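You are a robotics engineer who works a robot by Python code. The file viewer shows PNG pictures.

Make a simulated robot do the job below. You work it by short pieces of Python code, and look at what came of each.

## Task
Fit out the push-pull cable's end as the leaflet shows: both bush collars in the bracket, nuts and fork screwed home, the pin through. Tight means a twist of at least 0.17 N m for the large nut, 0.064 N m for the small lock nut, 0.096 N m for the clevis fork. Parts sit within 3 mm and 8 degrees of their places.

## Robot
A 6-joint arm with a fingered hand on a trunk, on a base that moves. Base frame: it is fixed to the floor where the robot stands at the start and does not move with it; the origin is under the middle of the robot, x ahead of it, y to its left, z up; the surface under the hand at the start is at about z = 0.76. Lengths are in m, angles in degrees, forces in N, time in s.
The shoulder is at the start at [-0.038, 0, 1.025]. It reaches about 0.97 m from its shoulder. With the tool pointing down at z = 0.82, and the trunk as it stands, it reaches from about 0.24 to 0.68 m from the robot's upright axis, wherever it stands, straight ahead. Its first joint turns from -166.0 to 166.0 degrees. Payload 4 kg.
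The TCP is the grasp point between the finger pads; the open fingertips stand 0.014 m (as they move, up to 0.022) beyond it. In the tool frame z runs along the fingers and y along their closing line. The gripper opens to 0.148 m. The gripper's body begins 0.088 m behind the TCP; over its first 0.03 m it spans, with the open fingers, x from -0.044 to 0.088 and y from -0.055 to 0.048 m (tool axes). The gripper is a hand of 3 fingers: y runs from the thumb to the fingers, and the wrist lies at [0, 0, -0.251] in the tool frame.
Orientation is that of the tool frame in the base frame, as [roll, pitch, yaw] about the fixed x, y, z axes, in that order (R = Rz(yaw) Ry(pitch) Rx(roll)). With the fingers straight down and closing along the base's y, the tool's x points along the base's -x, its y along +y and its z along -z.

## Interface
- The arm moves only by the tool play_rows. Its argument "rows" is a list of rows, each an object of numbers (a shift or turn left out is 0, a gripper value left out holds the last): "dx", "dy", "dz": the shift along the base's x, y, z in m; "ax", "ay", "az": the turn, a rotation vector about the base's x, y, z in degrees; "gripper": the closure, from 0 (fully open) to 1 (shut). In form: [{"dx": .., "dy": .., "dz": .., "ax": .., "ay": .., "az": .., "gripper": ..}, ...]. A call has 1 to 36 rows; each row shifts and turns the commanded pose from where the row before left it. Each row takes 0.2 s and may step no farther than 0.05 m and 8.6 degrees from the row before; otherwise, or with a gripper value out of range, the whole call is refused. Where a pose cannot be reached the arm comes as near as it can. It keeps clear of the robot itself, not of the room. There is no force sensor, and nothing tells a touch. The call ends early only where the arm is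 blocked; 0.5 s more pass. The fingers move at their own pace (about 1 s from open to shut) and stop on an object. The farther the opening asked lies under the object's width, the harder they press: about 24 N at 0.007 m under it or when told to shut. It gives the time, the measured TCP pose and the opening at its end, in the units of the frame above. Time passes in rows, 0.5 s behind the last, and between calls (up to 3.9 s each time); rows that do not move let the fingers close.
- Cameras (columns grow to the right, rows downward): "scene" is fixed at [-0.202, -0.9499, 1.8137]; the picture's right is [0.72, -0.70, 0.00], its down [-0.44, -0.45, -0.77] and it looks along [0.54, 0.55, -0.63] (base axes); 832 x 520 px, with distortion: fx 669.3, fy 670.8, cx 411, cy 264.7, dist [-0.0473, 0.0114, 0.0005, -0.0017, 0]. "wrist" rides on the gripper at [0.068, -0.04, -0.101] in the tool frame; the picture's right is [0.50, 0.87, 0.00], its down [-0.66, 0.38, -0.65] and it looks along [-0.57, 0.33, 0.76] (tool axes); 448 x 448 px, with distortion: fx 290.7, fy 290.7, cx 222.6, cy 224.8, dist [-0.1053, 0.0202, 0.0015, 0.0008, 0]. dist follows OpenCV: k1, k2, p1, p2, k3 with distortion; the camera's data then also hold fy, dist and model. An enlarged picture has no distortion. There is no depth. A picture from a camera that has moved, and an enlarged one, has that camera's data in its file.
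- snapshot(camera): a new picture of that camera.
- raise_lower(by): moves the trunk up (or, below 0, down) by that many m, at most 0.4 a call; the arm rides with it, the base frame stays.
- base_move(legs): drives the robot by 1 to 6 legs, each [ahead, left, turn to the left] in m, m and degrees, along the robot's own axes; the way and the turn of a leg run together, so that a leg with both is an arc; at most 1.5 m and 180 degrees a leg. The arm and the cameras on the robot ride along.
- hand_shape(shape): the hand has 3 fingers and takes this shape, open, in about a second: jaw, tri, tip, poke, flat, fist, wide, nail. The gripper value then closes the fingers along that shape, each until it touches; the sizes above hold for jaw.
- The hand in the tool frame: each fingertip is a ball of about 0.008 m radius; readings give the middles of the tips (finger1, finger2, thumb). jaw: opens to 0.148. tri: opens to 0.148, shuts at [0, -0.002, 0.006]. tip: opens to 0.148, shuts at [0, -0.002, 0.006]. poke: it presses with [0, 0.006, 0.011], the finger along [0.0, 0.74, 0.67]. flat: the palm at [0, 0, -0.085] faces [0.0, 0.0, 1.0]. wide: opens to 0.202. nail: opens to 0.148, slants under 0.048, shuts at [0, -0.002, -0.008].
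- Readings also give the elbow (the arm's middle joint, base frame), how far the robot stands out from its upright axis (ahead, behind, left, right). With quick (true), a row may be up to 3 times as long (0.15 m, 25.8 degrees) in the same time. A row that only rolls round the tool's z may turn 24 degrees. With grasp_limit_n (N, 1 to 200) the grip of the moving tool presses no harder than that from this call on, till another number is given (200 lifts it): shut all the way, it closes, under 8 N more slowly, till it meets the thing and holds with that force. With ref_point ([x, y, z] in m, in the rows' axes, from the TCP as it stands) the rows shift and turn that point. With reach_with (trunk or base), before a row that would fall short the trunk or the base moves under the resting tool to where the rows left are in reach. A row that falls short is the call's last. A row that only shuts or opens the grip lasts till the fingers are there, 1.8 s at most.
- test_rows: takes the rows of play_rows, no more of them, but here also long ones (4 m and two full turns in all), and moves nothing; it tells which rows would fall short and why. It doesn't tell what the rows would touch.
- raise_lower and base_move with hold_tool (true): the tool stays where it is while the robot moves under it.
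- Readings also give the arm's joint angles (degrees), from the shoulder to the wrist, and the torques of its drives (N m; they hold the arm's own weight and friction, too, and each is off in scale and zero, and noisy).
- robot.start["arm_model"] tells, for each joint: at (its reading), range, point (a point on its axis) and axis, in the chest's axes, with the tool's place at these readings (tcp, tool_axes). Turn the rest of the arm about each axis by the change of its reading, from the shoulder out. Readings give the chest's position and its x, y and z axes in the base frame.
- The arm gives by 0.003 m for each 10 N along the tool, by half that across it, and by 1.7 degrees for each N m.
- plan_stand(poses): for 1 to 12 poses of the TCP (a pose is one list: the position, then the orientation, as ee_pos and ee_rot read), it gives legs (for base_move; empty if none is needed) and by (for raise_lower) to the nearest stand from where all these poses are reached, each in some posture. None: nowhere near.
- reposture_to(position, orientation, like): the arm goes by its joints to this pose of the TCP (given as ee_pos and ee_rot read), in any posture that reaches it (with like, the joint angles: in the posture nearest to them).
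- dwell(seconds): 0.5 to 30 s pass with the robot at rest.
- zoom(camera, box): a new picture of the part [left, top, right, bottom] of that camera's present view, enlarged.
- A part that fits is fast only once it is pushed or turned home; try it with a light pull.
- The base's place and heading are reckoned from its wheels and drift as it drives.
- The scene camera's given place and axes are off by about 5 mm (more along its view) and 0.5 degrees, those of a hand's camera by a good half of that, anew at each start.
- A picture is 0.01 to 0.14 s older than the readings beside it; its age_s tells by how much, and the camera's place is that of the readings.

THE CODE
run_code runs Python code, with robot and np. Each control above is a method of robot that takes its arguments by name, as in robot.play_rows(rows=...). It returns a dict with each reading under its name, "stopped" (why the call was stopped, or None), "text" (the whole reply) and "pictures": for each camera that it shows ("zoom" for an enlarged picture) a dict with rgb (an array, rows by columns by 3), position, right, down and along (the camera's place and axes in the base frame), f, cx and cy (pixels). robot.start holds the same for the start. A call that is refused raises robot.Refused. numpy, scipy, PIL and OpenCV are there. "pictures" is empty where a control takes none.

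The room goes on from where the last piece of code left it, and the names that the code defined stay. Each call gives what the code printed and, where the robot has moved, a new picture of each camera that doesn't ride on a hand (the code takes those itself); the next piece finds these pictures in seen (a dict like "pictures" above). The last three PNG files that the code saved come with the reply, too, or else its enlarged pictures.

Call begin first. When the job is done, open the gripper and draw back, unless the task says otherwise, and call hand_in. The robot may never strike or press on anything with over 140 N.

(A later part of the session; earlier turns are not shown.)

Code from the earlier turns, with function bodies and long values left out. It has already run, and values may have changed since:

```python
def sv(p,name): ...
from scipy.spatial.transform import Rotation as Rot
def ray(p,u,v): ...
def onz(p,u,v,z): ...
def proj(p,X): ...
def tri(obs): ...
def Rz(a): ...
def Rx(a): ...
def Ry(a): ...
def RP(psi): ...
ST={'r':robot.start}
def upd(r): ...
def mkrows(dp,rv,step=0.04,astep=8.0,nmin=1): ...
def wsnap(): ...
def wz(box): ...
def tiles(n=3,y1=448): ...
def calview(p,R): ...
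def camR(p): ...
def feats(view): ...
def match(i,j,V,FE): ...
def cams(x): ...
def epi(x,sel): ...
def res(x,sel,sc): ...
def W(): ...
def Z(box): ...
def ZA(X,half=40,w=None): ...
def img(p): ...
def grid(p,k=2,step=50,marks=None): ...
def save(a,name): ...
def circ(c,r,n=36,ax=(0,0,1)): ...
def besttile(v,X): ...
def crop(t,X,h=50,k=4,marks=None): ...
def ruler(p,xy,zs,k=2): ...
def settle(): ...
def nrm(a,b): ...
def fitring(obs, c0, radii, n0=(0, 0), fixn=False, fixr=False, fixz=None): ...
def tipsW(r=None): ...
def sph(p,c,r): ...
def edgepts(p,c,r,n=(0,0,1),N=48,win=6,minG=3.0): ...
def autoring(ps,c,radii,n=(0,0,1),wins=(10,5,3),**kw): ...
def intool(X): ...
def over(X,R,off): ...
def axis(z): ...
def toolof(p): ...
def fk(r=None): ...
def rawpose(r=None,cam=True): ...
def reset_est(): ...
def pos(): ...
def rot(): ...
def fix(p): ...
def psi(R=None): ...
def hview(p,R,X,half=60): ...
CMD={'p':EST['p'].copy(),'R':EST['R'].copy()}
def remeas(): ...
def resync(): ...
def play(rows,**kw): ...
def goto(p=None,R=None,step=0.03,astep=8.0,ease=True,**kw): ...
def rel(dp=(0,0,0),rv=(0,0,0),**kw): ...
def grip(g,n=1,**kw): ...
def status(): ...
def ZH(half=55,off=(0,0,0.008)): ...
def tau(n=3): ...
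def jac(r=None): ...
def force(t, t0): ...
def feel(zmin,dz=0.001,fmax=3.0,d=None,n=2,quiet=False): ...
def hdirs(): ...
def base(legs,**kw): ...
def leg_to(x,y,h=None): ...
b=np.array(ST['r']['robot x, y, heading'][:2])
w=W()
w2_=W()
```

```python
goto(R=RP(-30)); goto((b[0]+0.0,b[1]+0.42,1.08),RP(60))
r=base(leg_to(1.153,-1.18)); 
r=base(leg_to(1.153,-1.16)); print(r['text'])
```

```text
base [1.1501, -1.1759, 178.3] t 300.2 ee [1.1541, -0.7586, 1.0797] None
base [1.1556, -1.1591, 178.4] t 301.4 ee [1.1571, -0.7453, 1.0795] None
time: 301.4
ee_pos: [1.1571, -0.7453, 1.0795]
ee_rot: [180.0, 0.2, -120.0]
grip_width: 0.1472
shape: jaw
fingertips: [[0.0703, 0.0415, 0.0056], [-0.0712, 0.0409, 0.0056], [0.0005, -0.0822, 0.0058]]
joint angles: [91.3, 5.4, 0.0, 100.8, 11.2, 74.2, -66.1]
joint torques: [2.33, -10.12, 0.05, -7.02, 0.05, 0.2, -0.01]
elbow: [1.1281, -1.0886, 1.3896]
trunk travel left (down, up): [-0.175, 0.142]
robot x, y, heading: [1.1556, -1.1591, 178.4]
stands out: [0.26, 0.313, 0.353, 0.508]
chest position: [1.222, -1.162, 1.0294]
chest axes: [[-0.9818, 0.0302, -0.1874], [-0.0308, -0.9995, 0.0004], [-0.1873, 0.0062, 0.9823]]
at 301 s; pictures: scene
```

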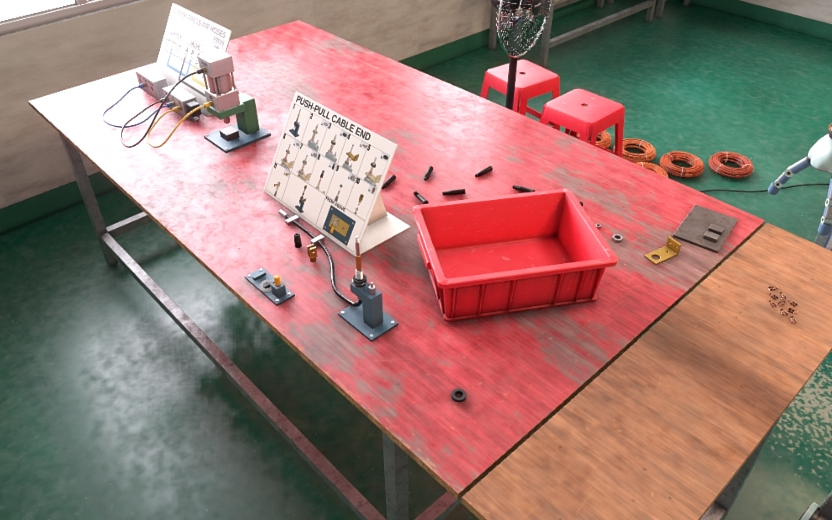

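```python
def reach(p,R):
    d=np.array(p)-CMD['p']; rv=Rot.from_matrix(R@CMD['R'].T).as_rotvec(degrees=True)
    return robot.test_rows(rows=[dict(dx=d[0],dy=d[1],dz=d[2],ax=rv[0],ay=rv[1],az=rv[2])])['text'].split('\n')[0][:160]
print(reach((1.16,-0.49,0.87),RP(60)))
HV=[]
Xk=np.array([1.21,-0.45,0.765]); XL=np.array([1.1895,-0.3395,0.765]); XS=np.array([1.2024,-0.2713,0.763])
hview((1.14,-0.49,0.87),RP(60),Xk,70); w=W(); zL1=ZA(XL,25,w); zS1=ZA(XS,20,w); sv(w,'c.png')
goto(R=RP(0)); print(reach((1.20,-0.47,0.86),RP(-60)))
hview((1.20,-0.47,0.86),RP(-60),Xk,70)
save(np.hstack([grid(z,2) for z in HV]),'a.png'); save(np.hstack([grid(z,2) for z in (zL1,zS1)]),'b.png')
```

```text
every row is in reach
t 304.3 cmd [ 1.14 -0.49  0.87] psi 60.0 err [-1.5 -1.1  1.8  0.  -0.1 -0.1] grip 0.1472 q7 -60.5 tau [4.94, -23.18, -0.14, -6.53, 0.11, 0.02, -0.06]
every row is in reach
t 309.0 cmd [ 1.2  -0.47  0.86] psi -60.0 err [ 0.4  0.9 -0.2  0.1 -0.2 -0.1] grip 0.1472 q7 55.2 tau [4.55, -23.78, -0.11, -6.71, 0.05, -0.01, -0.07]
at 309 s; pictures: scene, c.png, a.png, b.png
```

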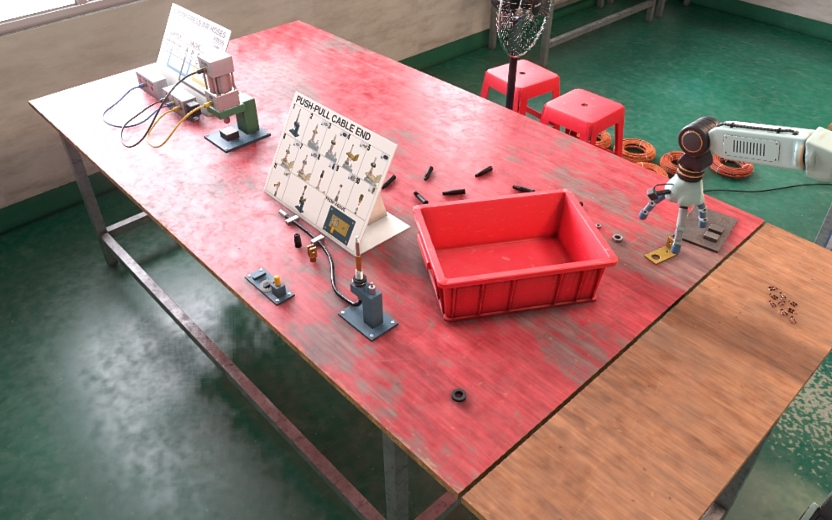

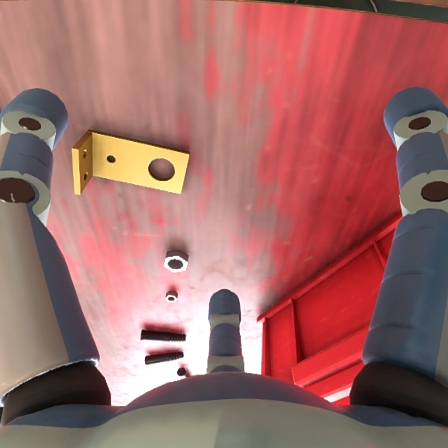

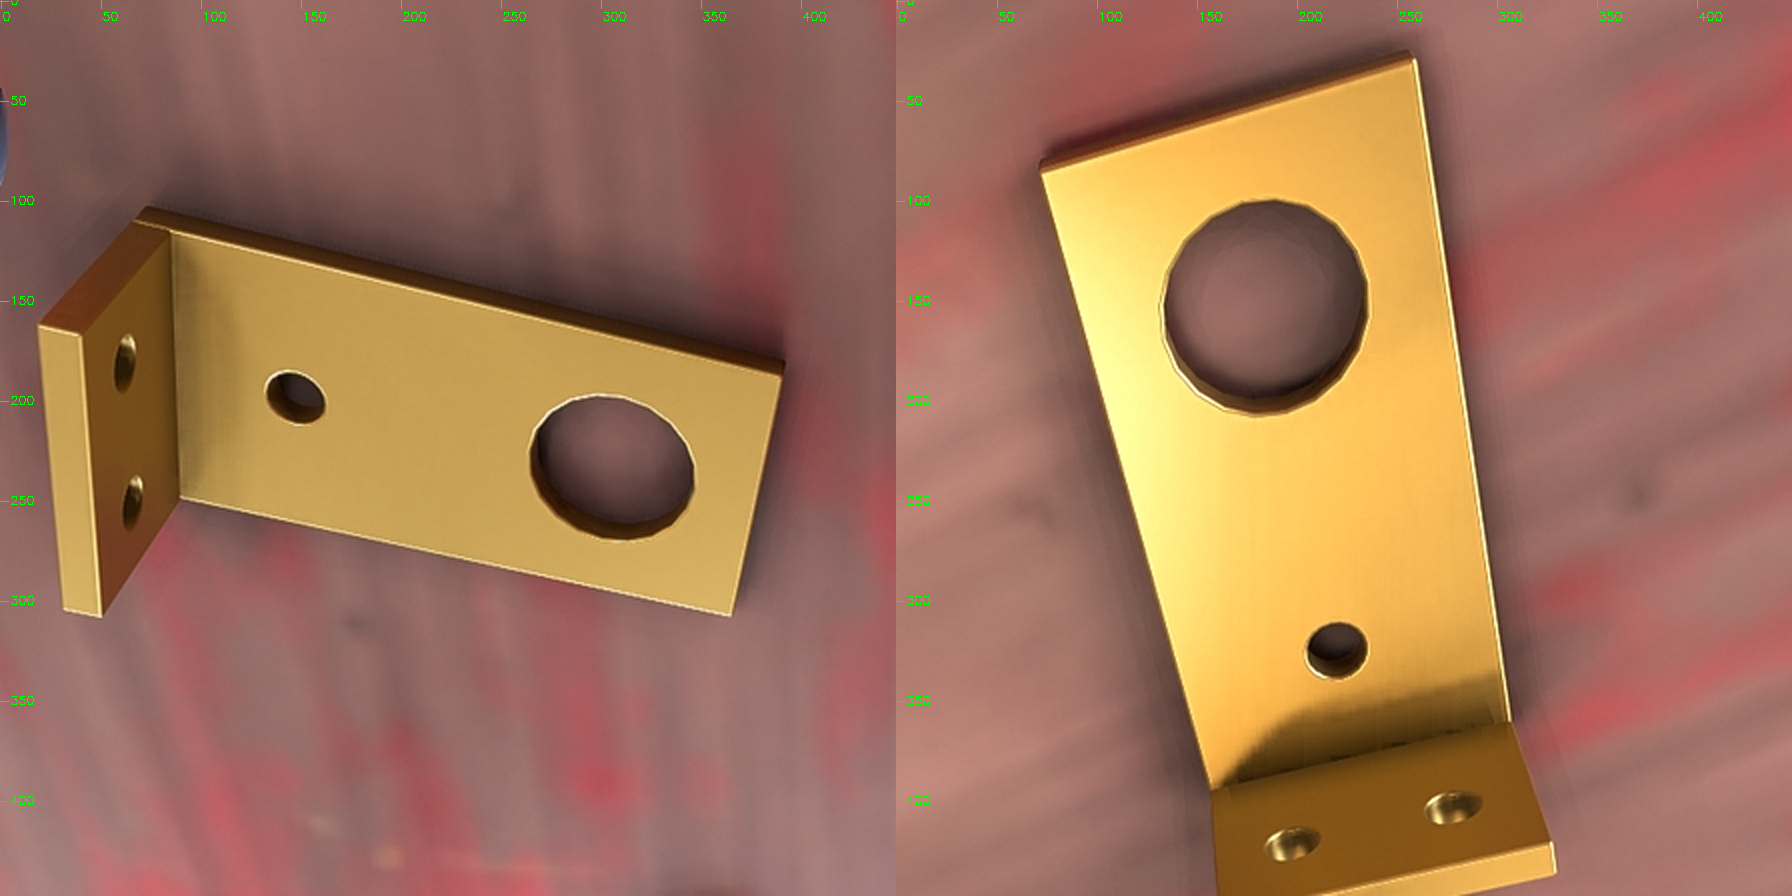

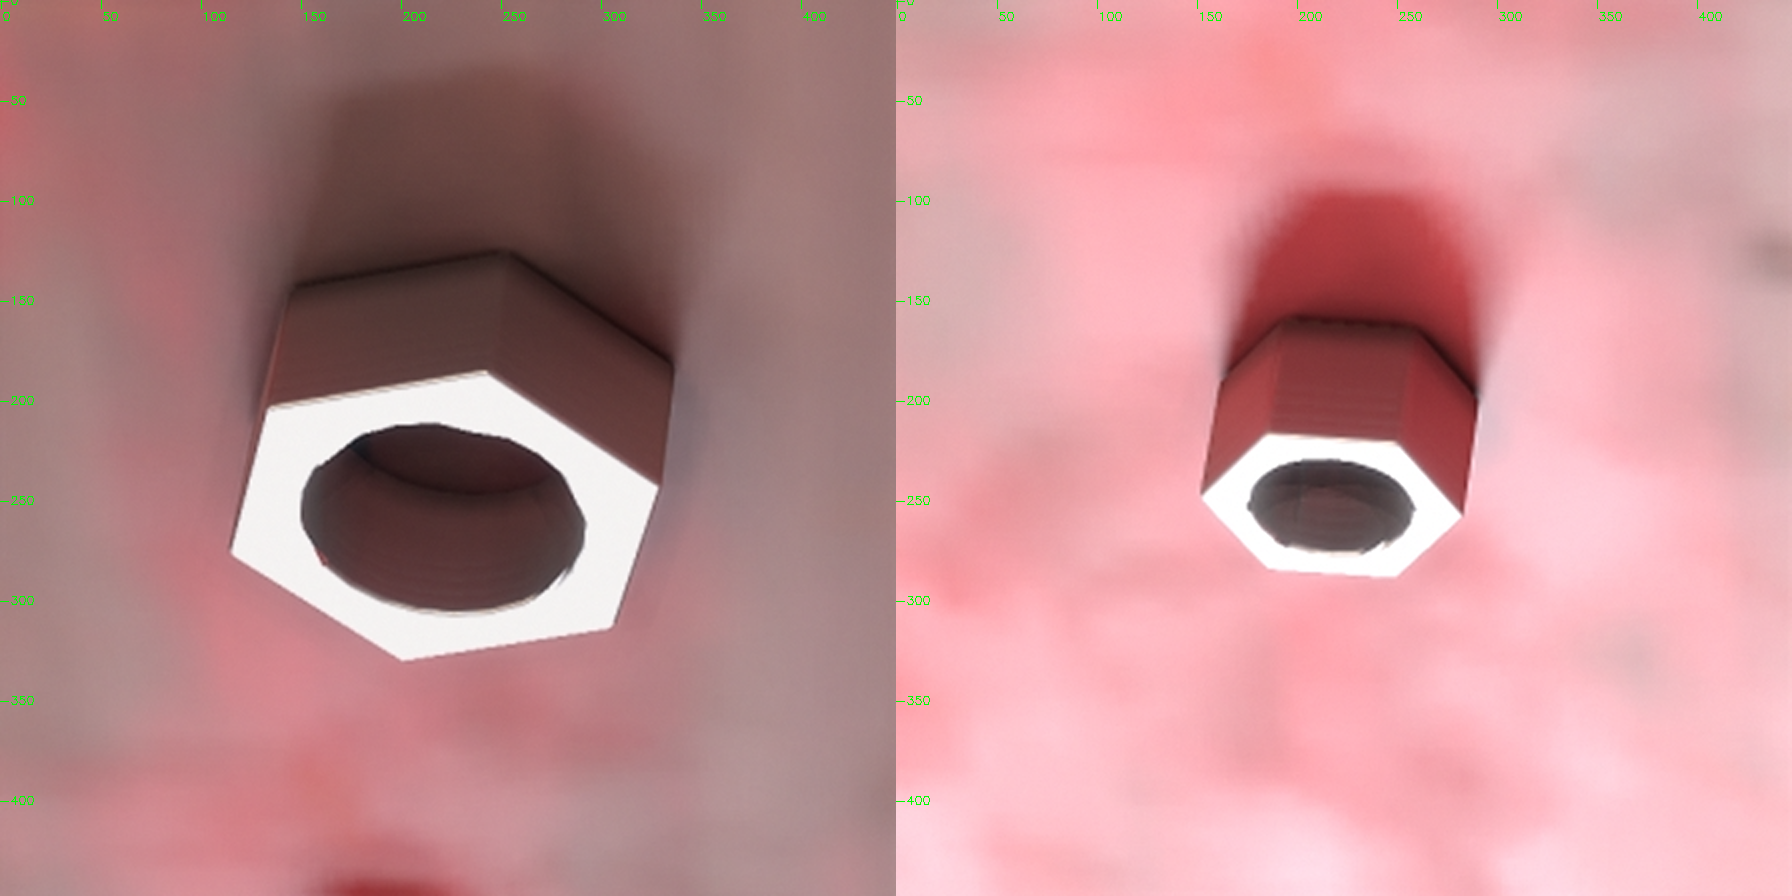

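```python
B={}
for n,a,b_ in (('end_near',(391,188),(73,87)),('end_far',(365,307),(259,30)),('in_near',(85,116),(158,395)),('in_far',(90,248),(306,361)),('big',(306,232),(185,153)),('small',(147,198),(220,325)),('top_in_far',(50,308),(327,421))):
    B[n],e=tri([(HV[0],*a),(HV[1],*b_)]); print(n,B[n],e)
zt=B['top_in_far'][2]
for n,a in (('top_in_near',(41,168)),('top_out_near',(20,162)),('top_out_far',(32,304))): B[n]=onz(HV[0],*a,zt); print(n,B[n])
print('holes',np.linalg.norm(B['big']-B['small']),'width',np.linalg.norm(B['in_near']-B['in_far']))
print(autoring(HV[:1],B['big'],[0.011],fixn=True,fixz=B['big'][2],wins=(6,3)),autoring(HV[:1],B['small'],[0.004],fixn=True,fixz=B['big'][2],wins=(6,3)))
ZT=0.7587
def vheight(p,bot,top):
    X=onz(p,*bot,ZT); o,d=ray(p,*top); s=((X[:2]-o[:2])@d[:2])/(d[:2]@d[:2]); return (o+s*d)[2]-ZT
hL=vheight(zL1,(254,127),(243,187)); hS=vheight(zS1,(194,160),(187,217)); print('heights',hL,hS)
def hexfit(p,pts,z):
    P=np.array([onz(p,u,v,z) for u,v in pts]); c=P.mean(0); d=P-c
    a=np.degrees(np.angle(np.sum(np.exp(6j*np.arctan2(d[:,1],d[:,0])))))/6
    return c,np.linalg.norm(d,axis=1).mean()*np.sqrt(3),a
NL=hexfit(zL1,[(134,205),(243,187),(329,243),(306,313),(201,330),(115,276)],ZT+hL); NS=hexfit(zS1,[(187,217),(250,221),(284,258),(250,288),(187,284),(153,247)],ZT+hS)
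print('large: centre, AF, corner angle',NL); print('small',NS)
for t in (20,25,30,35): print('L',t,reach(NL[0]+[0,0.005,0.012],Rx(t)@RP(-60)))
for t in (40,44,48,52): print('S',t,reach(NS[0]+[0,0.003,0.008],Rx(t)@RP(-60)))
```

```text
end_near [ 1.1668 -0.4627  0.7644] [0.25, 0.25]
end_far [ 1.1769 -0.425   0.7641] [0.01, 0.01]
in_near [ 1.2405 -0.4823  0.765 ] [0.0, 0.0]
in_far [ 1.2505 -0.445   0.765 ] [0.14, 0.14]
big [ 1.191  -0.4487  0.7626] [0.06, 0.06]
small [ 1.2311 -0.4597  0.7641] [0.09, 0.09]
top_in_far [ 1.2505 -0.4448  0.7934] [0.09, 0.09]
top_in_near [ 1.2403 -0.4823  0.7934]
top_out_near [ 1.2445 -0.4837  0.7934]
top_out_far [ 1.2547 -0.4459  0.7934]
holes 0.04169566994047969 width 0.03865182368895112
(array([ 1.1912, -0.4478,  0.7626]), array([0., 0., 1.]), array([0.0112]), 0.07978678071971353) (array([ 1.2318, -0.4586,  0.7626]), array([0., 0., 1.]), array([0.0037]), 0.07731320346247228)
heights 0.00983213939602734 0.007576803057640746
large: centre, AF, corner angle (array([ 1.19  , -0.3369,  0.7685]), np.float64(0.023280840762972644), np.float64(13.284019978578597))
small (array([ 1.2026, -0.2708,  0.7663]), np.float64(0.012584882115147966), np.float64(-7.041210326774273))
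L 20 would fall short: row 1 (row 1: the arm is stretched; short by 0.051 m and 6.0 degrees; no clear posture reaches the last pose from here; it does with the base 
L 25 every row is in reach
L 30 every row is in reach
L 35 every row is in reach
S 40 would fall short: row 1 (row 1: the arm is stretched; short by 0.036 m and 6.0 degrees; no clear posture reaches the last pose from here; it does with the base 
S 44 every row is in reach
S 48 every row is in reach
S 52 every row is in reach
at 309 s; pictures: scene
```

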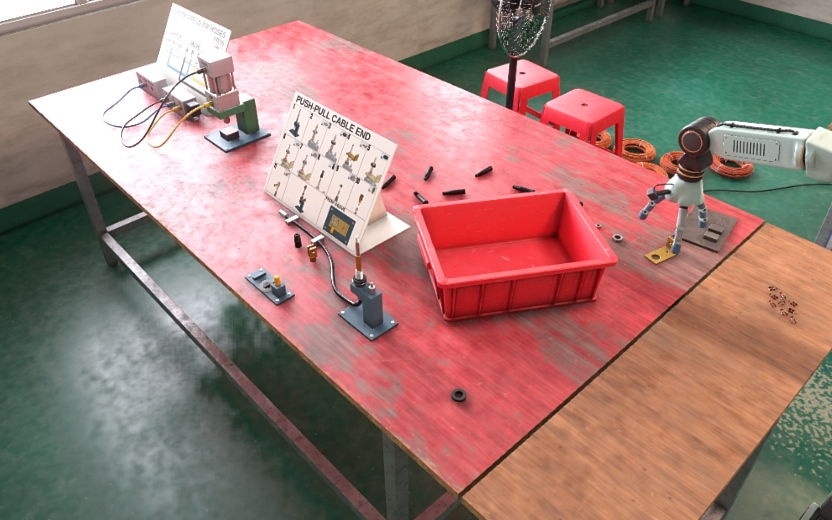

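```python
grip(0.74,3,grasp_limit_n=8); print(ST['r']['fingertips'])
RL=Rz(-15)@Rx(29)@RP(-60)
def Mtool(r,z=0.0055): return np.array([-0.866*0.5*r,-0.25*r,z])
pL=over([NL[0][0],NL[0][1],ZT+0.0095],RL,Mtool(0.021))
print(pL,reach(pL,RL),reach(pL+[0,0,0.04],RL))
goto((1.19,-0.45,0.88),RL); status()
goto(pL+[0,0,0.04],RL,step=0.015); status()
goto(pL+[0,0,0.016],RL,step=0.006); status()
z=ZA(NL[0],60); T_=tipsW(); print(T_)
def hexpts(c,af,a): return np.array([c+af/np.sqrt(3)*np.array([np.cos(np.radians(a+60*k)),np.sin(np.radians(a+60*k)),0]) for k in range(6)])
save(grid(z,2,50,[hexpts(*NL)]),'a.png')
r=robot.zoom(camera='scene',box=[570,150,750,280]); sv(r['pictures']['zoom'],'b.png')
```

```text
[[0.023, 0.0129, 0.0055], [-0.0227, 0.0126, 0.0061], [0.0009, -0.0274, 0.0059]]
[ 1.1917 -0.3306  0.7781] every row is in reach every row is in reach
t 313.5 cmd [ 1.19 -0.45  0.88] psi -71.6 err [-1.5  0.3  0.4 -0.   0.1 -0. ] grip 0.0387 q7 77.3 tau [4.16, -20.58, 0.11, -6.88, -0.07, -0.54, -0.04]
t 316.0 cmd [ 1.1917 -0.3306  0.8181] psi -71.6 err [ 0.8  0.2 -0.9 -0.2  0.1 -0. ] grip 0.0387 q7 79.1 tau [5.33, -25.85, -0.02, -7.07, -0.02, -0.61, -0.04]
t 317.5 cmd [ 1.1917 -0.3306  0.7941] psi -71.6 err [ 0.5 -0.4  0.1 -0.1  0.1 -0.1] grip 0.0387 q7 79.6 tau [5.32, -25.05, 0.01, -7.16, -0.03, -0.55, -0.05]
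[[ 1.1998 -0.3059  0.8023]
 [ 1.2115 -0.3452  0.7824]
 [ 1.1667 -0.3329  0.7828]]
at 318 s; pictures: scene, a.png, b.png
```

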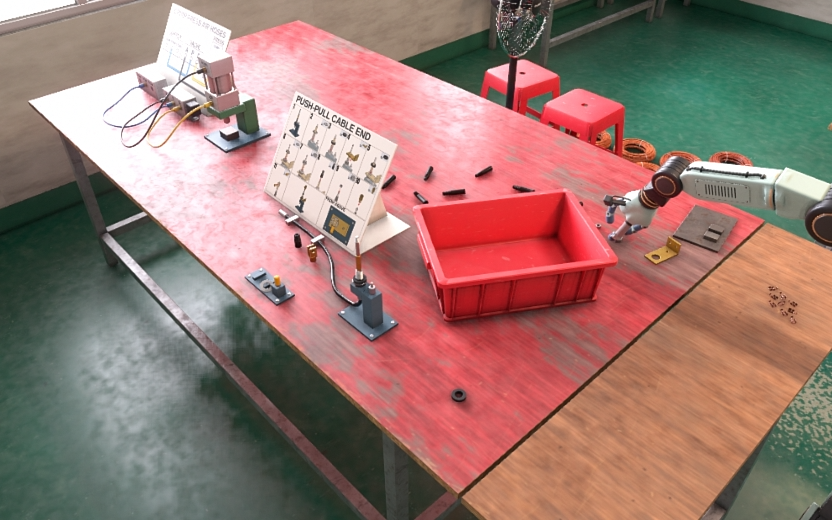

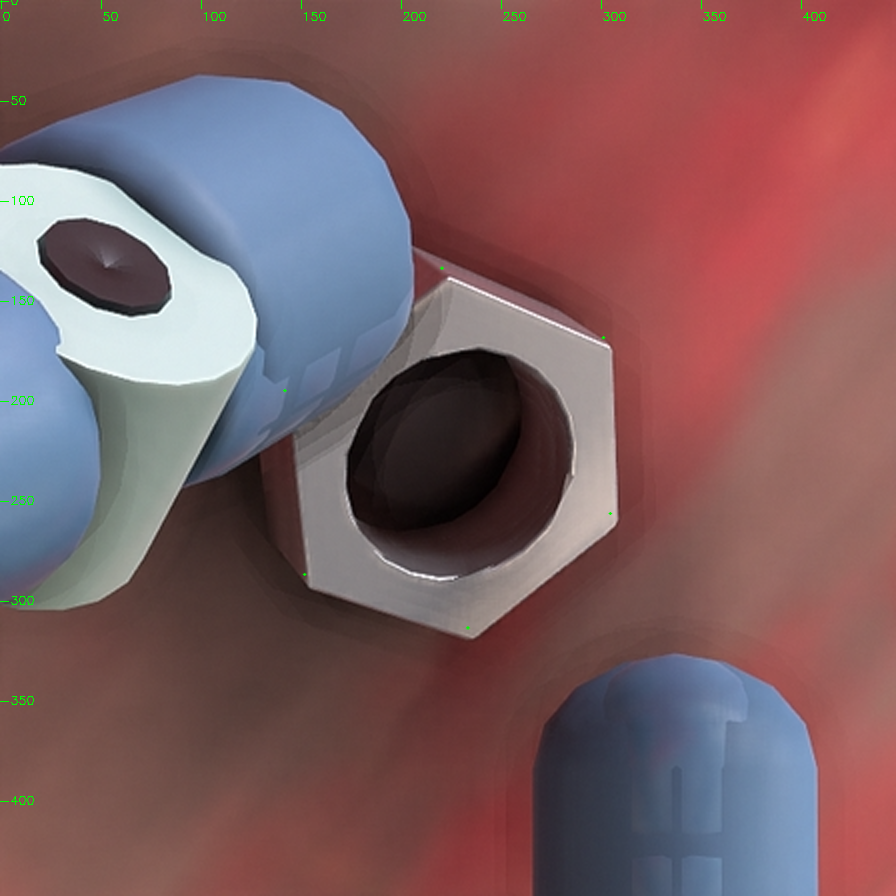

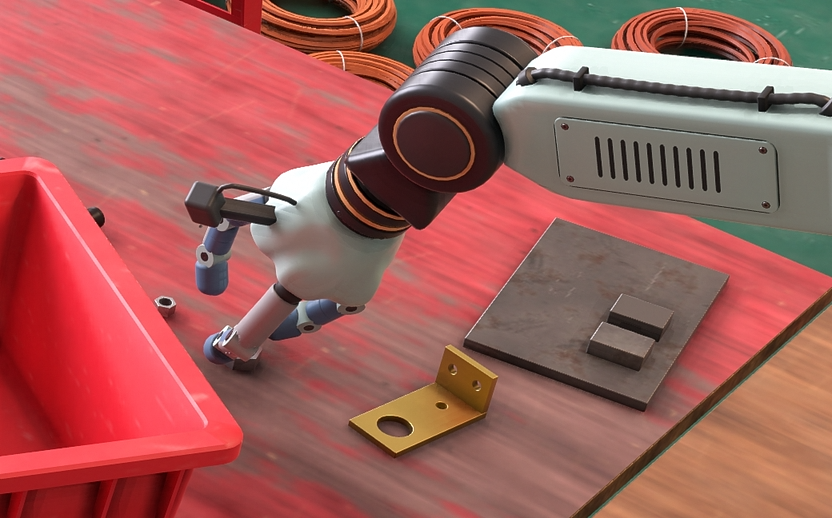

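```python
goto(pL+[0.0005,-0.0003,0.005],RL,step=0.004); feel(pL[2]-0.003,fmax=2.0)
r=grip(0.86,4,grasp_limit_n=7); status(); print(r['fingertips'])
z1=ZA(NL[0],60)
rel((0,0,0.007),step=0.002); status(); print(ST['r']['fingertips'])
z=ZA(NL[0]+[0,0,0.006],60); save(np.hstack([grid(z1,2,50),grid(z,2,50)]),'a.png')
r=robot.zoom(camera='scene',box=[585,195,675,260]); sv(r['pictures']['zoom'],'b.png')
```

```text
z 0.7821 err [-0.6 -0.1  0.5] F [-0.1  0.1 -0.1] grip 0.0387
  z 0.7811 err [-0.3  0.4  0.9] F [-0.8 -0.4  2.6] grip 0.0387
t 321.9 cmd [ 1.1922 -0.3309  0.7811] psi -71.6 err [ 0.3  0.6 -1.1 -0.1  0.1 -0. ] grip 0.0266 q7 79.8 tau [4.79, -25.14, -0.12, -7.23, -0.03, -0.44, -0.05]
[[0.0128, 0.0079, 0.0039], [-0.0168, 0.0103, 0.0063], [-0.0006, -0.0217, 0.0058]]
t 323.0 cmd [ 1.1922 -0.3309  0.7881] psi -71.6 err [ 0.   0.2  0.8 -0.1  0.   0. ] grip 0.0281 q7 79.6 tau [5.03, -25.27, -0.35, -7.98, -0.05, -0.45, -0.04]
[[0.0134, 0.0079, 0.004], [-0.0177, 0.0112, 0.006], [0.0, -0.0215, 0.0045]]
at 323 s; pictures: scene, a.png, b.png
```

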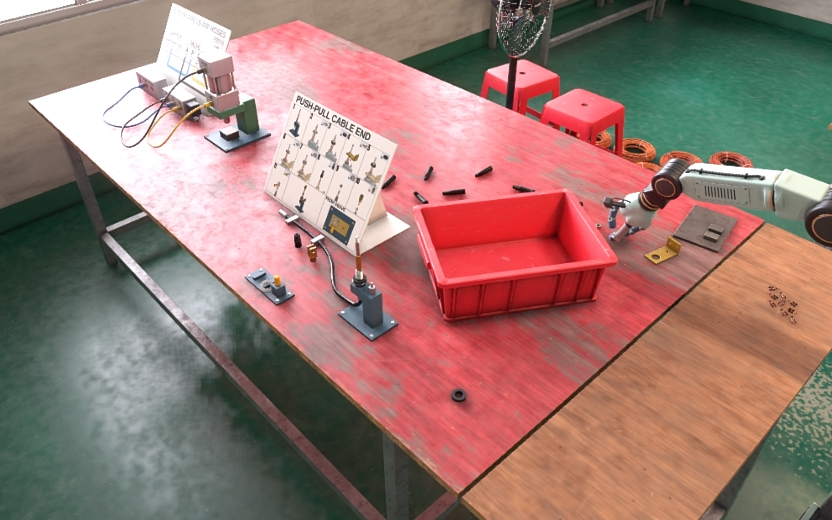

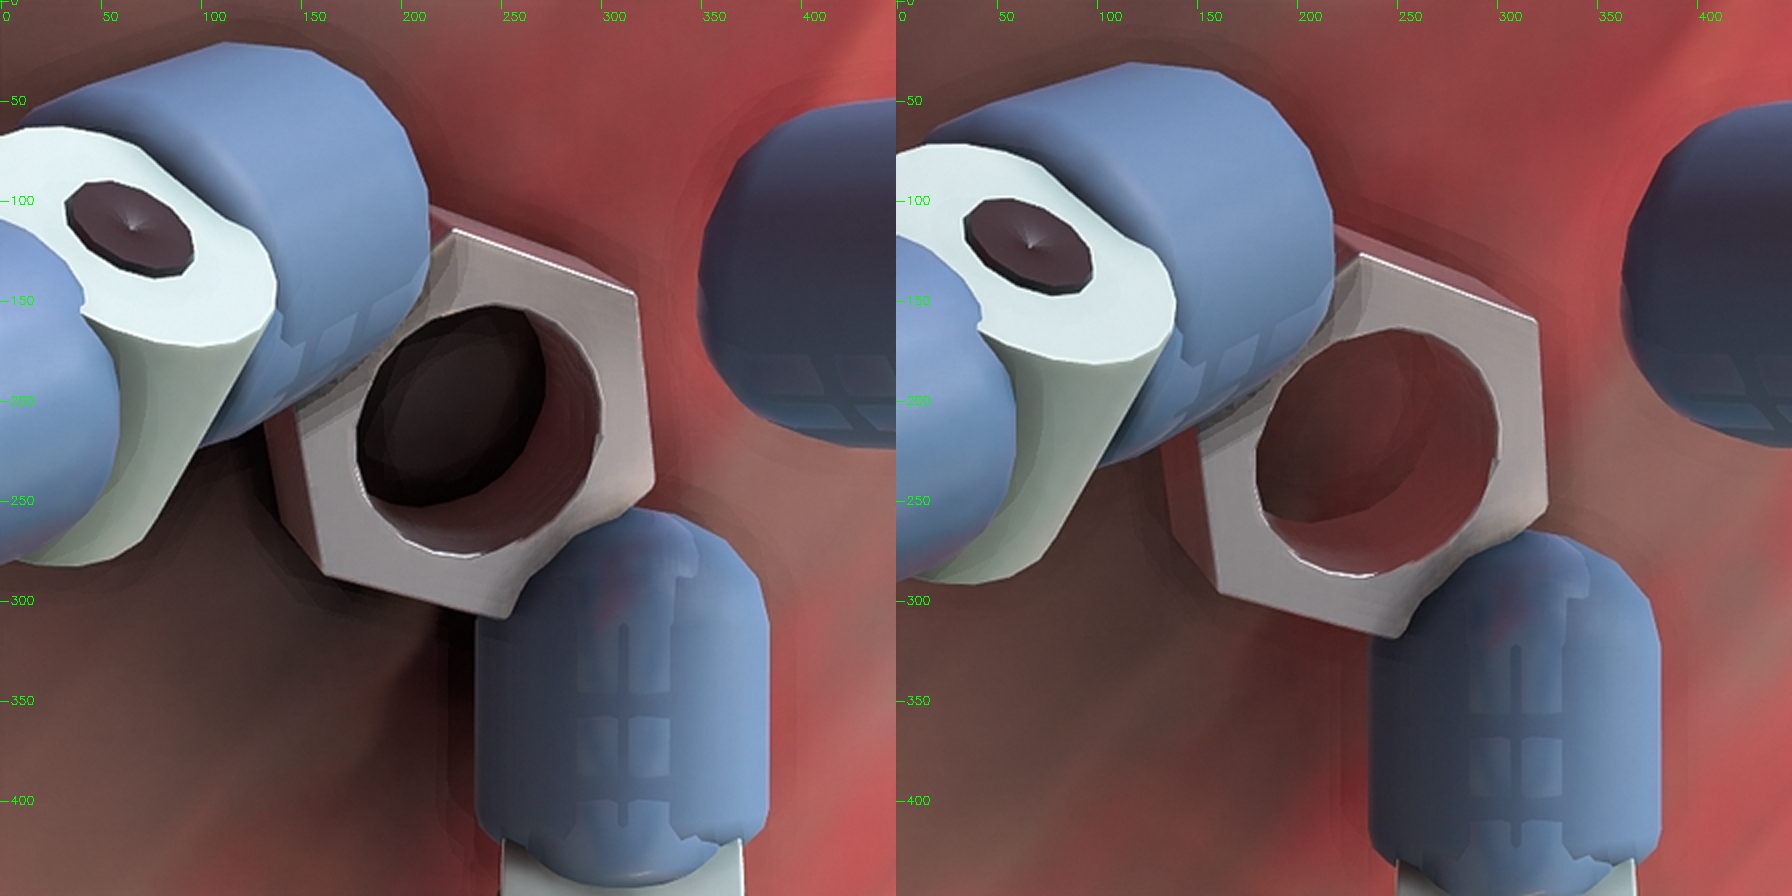

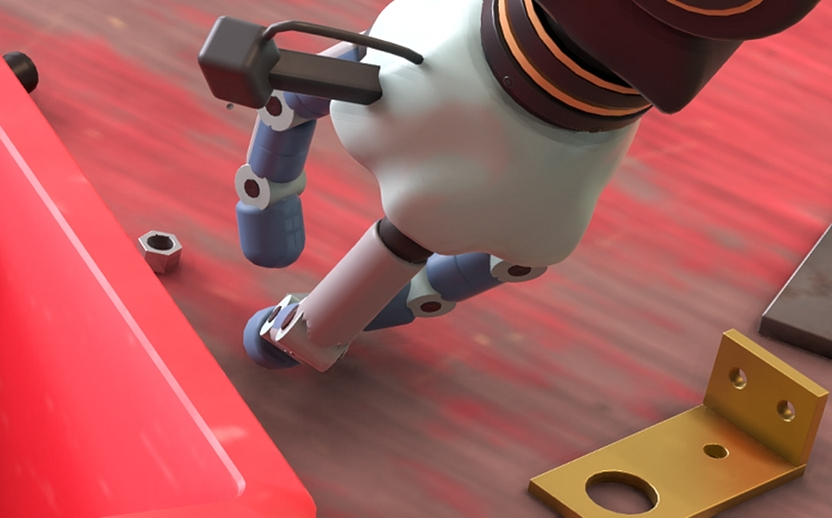

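```python
heldL=intool(NL[0]+[0,0,0.007])
rel((0,0,0.02),step=0.005); rel((-0.03,-0.04,0.005),step=0.008); rel((0,-0.20,0),step=0.015); status()
z1=ZH(60,heldL)
R2=Rz(20)@RL; goto(over((0.92,-0.64,0.80),R2,heldL),R2,step=0.015,astep=3); status()
R3=Rz(65)@RL; print(reach(over((0.56,-0.67,0.80),R3,heldL),R3))
goto(over((0.56,-0.67,0.80),R3,heldL),R3,step=0.015,astep=3); status()
z=ZH(60,heldL); save(np.hstack([grid(z1,2,50),grid(z,2,50)]),'a.png')
```

```text
t 330.0 cmd [ 1.1622 -0.5709  0.8131] psi -71.6 err [-0.2 -0.3 -1.1 -0.1  0.1  0.1] grip 0.0288 q7 93.3 tau [3.59, -16.91, 0.12, -5.49, 0.11, -0.38, -0.01]
t 334.1 cmd [ 0.9199 -0.6334  0.8134] psi -51.6 err [-1.7  0.  -0.7 -0.  -0.  -0.1] grip 0.0288 q7 118.9 tau [2.82, -18.03, 0.04, -5.29, 0.09, -0.24, -0.02]
every row is in reach
t 339.9 cmd [ 0.5553 -0.6654  0.8134] psi -6.6 err [-2.5 -0.7 -1.6 -0.2 -0.  -0.1] grip 0.0288 q7 59.5 tau [3.1, -24.72, 0.16, -7.13, 0.23, -0.64, -0.05]
at 340 s; pictures: scene, a.png
```

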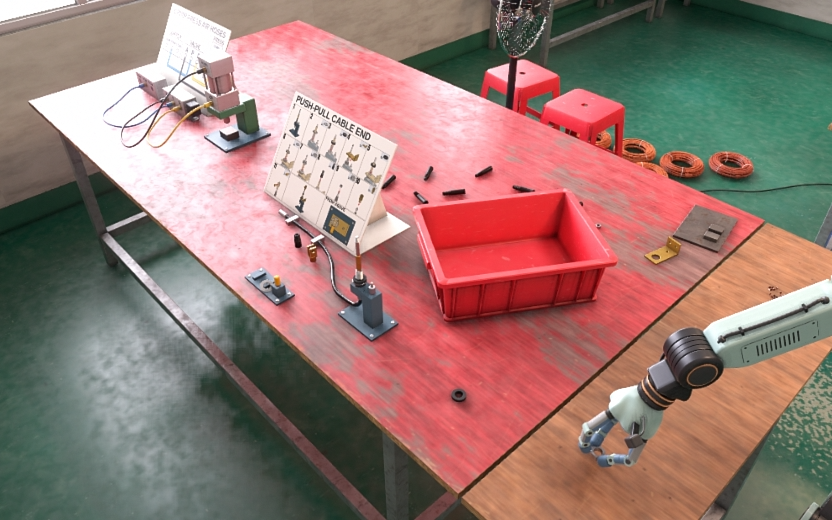

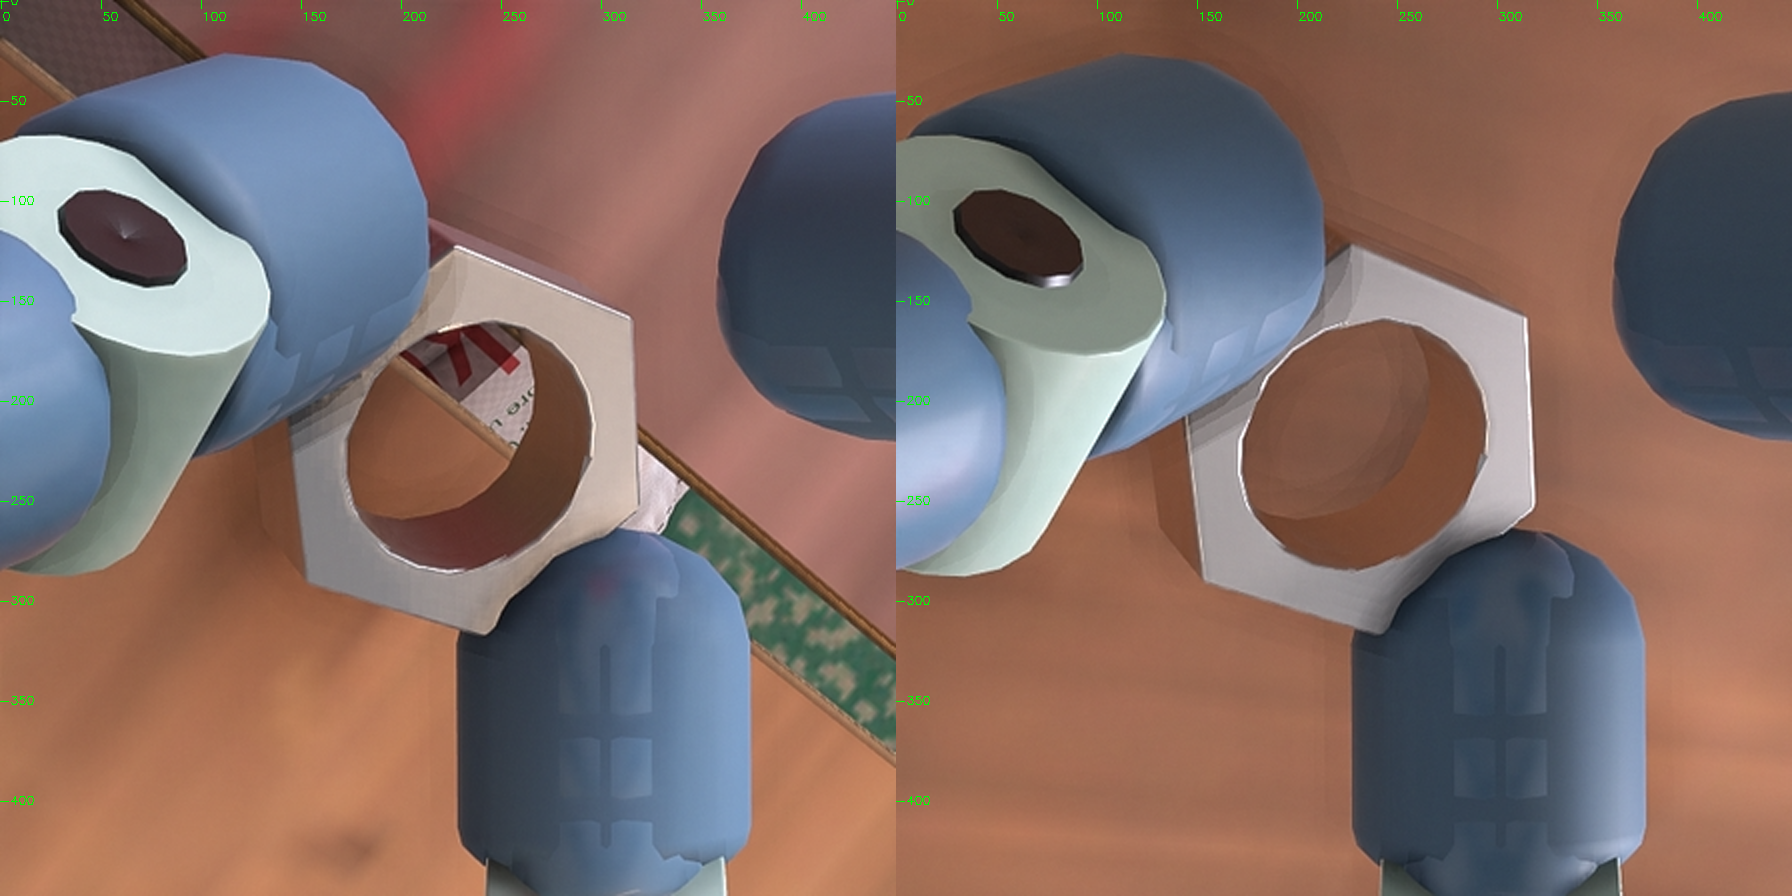

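```python
rel((0,0,-0.024),step=0.005); feel(CMD['p'][2]-0.02,fmax=2.0)
grip(0.74,3); XLrel=pos()+rot()@heldL; print(XLrel)
rel((0,0,0.04),step=0.008); z1=ZA(XLrel,60)
goto((0.92,-0.64,0.86),R2,step=0.03); goto((1.17,-0.55,0.87),Rx(35)@RP(-60),step=0.03)
grip(0.82,3); print(ST['r']['fingertips'])
RS=Rz(10)@Rx(47)@RP(-60)
pS=over([NS[0][0],NS[0][1],ZT+0.0105],RS,Mtool(0.015,0.0045))
print(pS,reach(pS,RS),reach(pS+[0,0,0.04],RS))
save(grid(z1,2,50),'a.png')
```

```text
z 0.7884 err [-1.2 -1.3  0.1] F [ 0.4 -0.3  0.3] grip 0.0288
  z 0.7874 err [-1.3 -1.1 -0.6] F [ 0.4 -0.   0.3] grip 0.0288
  z 0.7864 err [-1.5 -0.9  0.3] F [ 0.3 -0.2  0.4] grip 0.0288
  z 0.7854 err [-1.9 -0.5 -0.7] F [ 0.3 -0.1  0.3] grip 0.0288
  z 0.7844 err [-1.6 -1.1 -0.5] F [ 0.3 -0.2  0.3] grip 0.0288
  z 0.7834 err [-1.8 -1.3 -1.1] F [ 0.3 -0.2 -0.1] grip 0.0288
  z 0.7824 err [-2.3 -0.9 -0.4] F [ 0.1 -0.1  0.3] grip 0.0288
  z 0.7814 err [-1.9 -1.9 -0. ] F [-0.1 -0.1 -0. ] grip 0.0288
  z 0.7804 err [-1.1 -2.4  0.4] F [0.1 0.2 0.2] grip 0.0288
  z 0.7794 err [-0.6 -0.7  1.2] F [ 0.1 -0.9  2.5] grip 0.0284
[ 0.559  -0.6706  0.7681]
[[0.018, 0.0091, 0.0063], [-0.0183, 0.01, 0.0062], [0.0004, -0.0205, 0.005]]
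[ 1.2023 -0.269   0.7778] every row is in reach every row is in reach
at 362 s; pictures: scene, a.png
```

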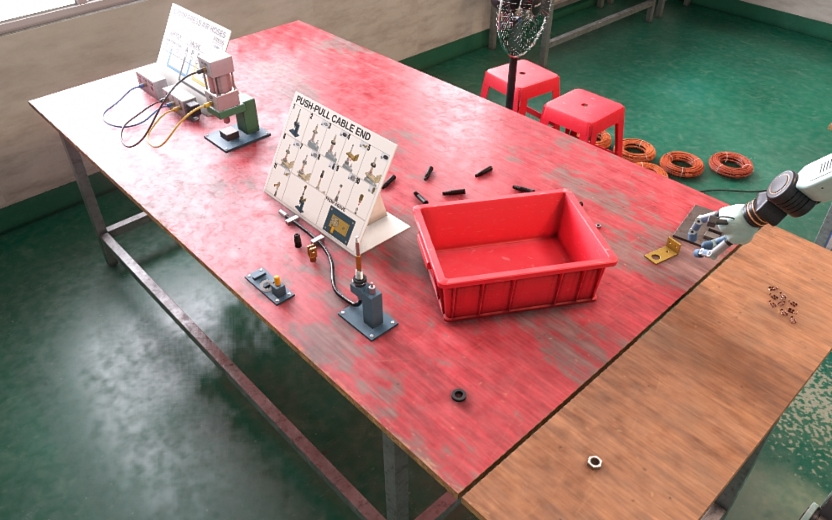

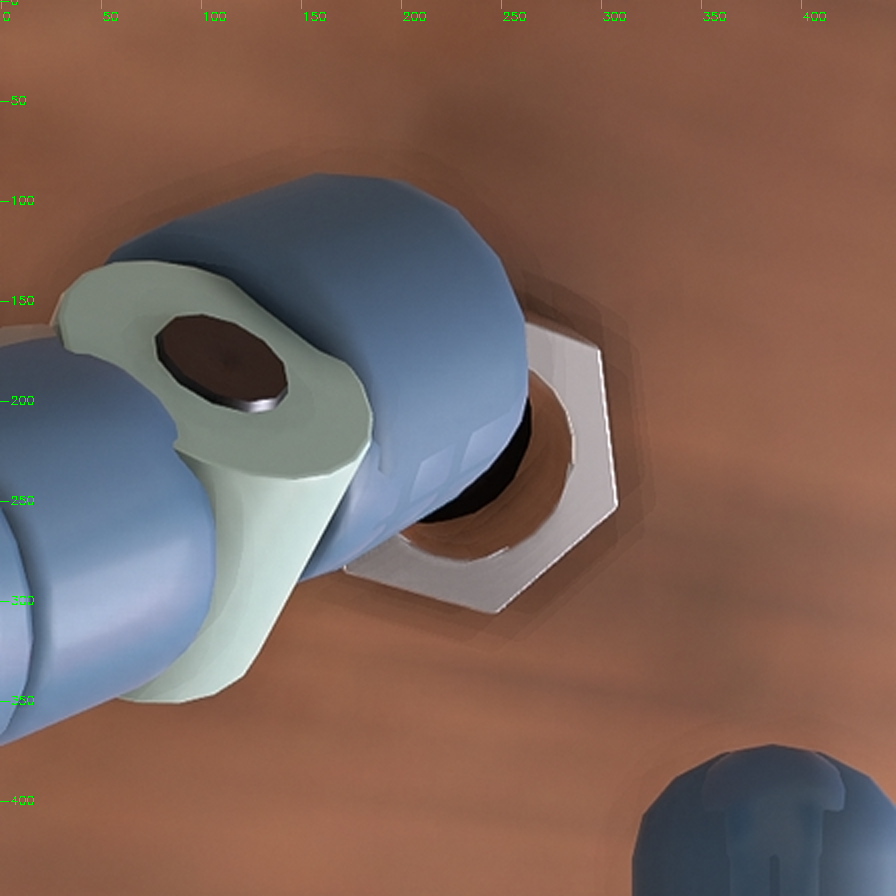

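```python
RS=Rz(19)@Rx(48.5)@RP(-60)
pS=over([NS[0][0],NS[0][1],ZT+0.0105],RS,Mtool(0.015,0.0045))
print(pS,reach(pS,RS),reach(pS+[0,0,0.04],RS))
goto((1.21,-0.38,0.85),RS); goto(pS+[0,0,0.04],RS,step=0.015); status()
goto(pS+[0,0,0.016],RS,step=0.005); status(); print(ST['r']['joint angles'])
z=ZA(NS[0],50); T_=tipsW(); print(T_)
save(grid(z,2,50,[hexpts(*NS)]),'a.png')
r=robot.zoom(camera='scene',box=[560,150,720,270]); sv(r['pictures']['zoom'],'b.png')
```

```text
[ 1.2021 -0.2693  0.7778] every row is in reach every row is in reach
t 366.7 cmd [ 1.2021 -0.2693  0.8178] psi -29.9 err [-1.1 -0.8 -0.   0.1  0.2  0.3] grip 0.0273 q7 8.3 tau [5.68, -25.23, 0.02, -7.33, 0.5, -0.58, -0.1]
t 368.2 cmd [ 1.2021 -0.2693  0.7938] psi -29.9 err [-0.4 -1.2 -0.3  0.1  0.2  0.3] grip 0.0273 q7 7.8 tau [5.03, -26.06, 0.12, -7.1, 0.53, -0.59, -0.07]
[92.9, 84.8, 0.0, 23.1, 49.7, 33.9, 7.8]
[[ 1.1952 -0.2525  0.805 ]
 [ 1.2205 -0.2666  0.7821]
 [ 1.1857 -0.279   0.7828]]
at 368 s; pictures: scene, a.png, b.png
```

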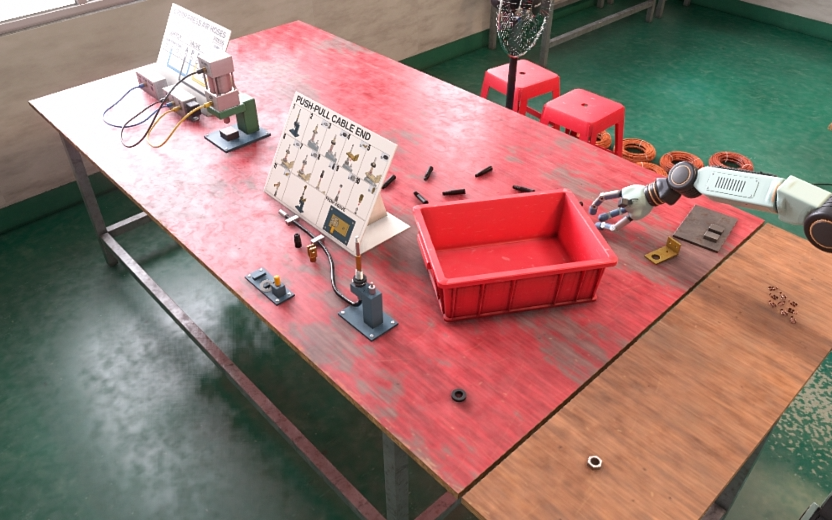

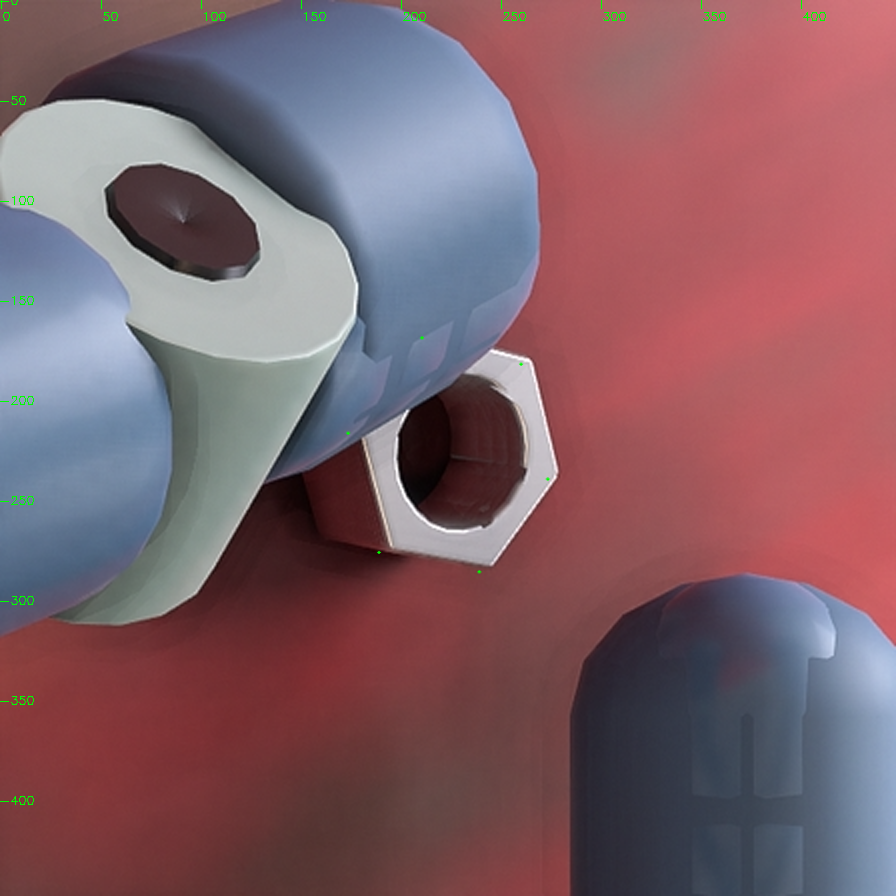

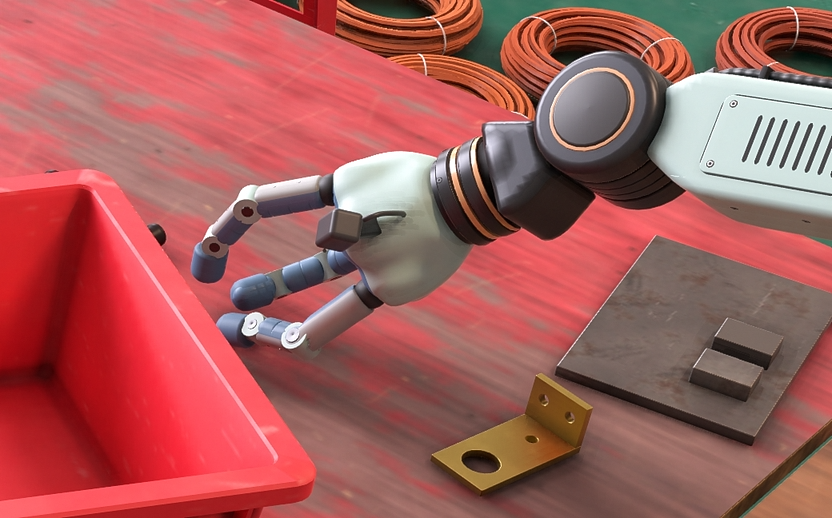

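```python
goto(pS+[0.0003,0.0008,0.007],RS,step=0.003); feel(pS[2]-0.003,fmax=1.5)
r=grip(0.86,3); print(r['fingertips']); z0=ZA(NS[0],50)
rel((0,0,-0.0012),step=0.003)
r=grip(0.94,4,grasp_limit_n=5); status(); print(r['fingertips'])
z1=ZA(NS[0],50)
rel((0,0,0.007),step=0.002); status(); print(ST['r']['fingertips'])
z=ZA(NS[0]+[0,0,0.005],50); save(np.hstack([grid(q,1.4,50) for q in (z0,z1,z)]),'a.png')
```

```text
z 0.7838 err [-1.1 -0.6 -0.4] F [ 0.1  0.2 -0. ] grip 0.0273
  z 0.7828 err [-1.3  0.  -0.3] F [ 0.1 -0.6  0.5] grip 0.0273
  z 0.7818 err [-1.2 -0.  -0. ] F [-0.4  0.3  1.3] grip 0.0274
  z 0.7808 err [-1.4 -0.8  0.5] F [0.3 0.  2.1] grip 0.0264
[[0.0129, 0.0061, 0.0053], [-0.0133, 0.0086, 0.005], [-0.0003, -0.0162, 0.0053]]
t 377.8 cmd [ 1.2024 -0.2685  0.7796] psi -29.9 err [-0.  -1.2  2.1  0.1  0.2  0.3] grip 0.0092 q7 11.2 tau [4.7, -23.0, -0.33, -6.67, 0.23, -0.19, -0.07]
[[0.0079, 0.0051, 0.005], [-0.0085, 0.0065, 0.0055], [-0.0002, -0.0099, 0.0053]]
t 379.2 cmd [ 1.2024 -0.2685  0.7866] psi -29.9 err [-0.2 -0.3  1.3  0.1  0.1  0.3] grip 0.0084 q7 10.2 tau [5.26, -25.28, 0.01, -7.81, 0.37, -0.46, -0.02]
[[0.0109, 0.0061, 0.0057], [-0.0107, 0.0059, 0.0056], [0.0008, -0.0121, 0.006]]
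at 379 s; pictures: scene, a.png
```

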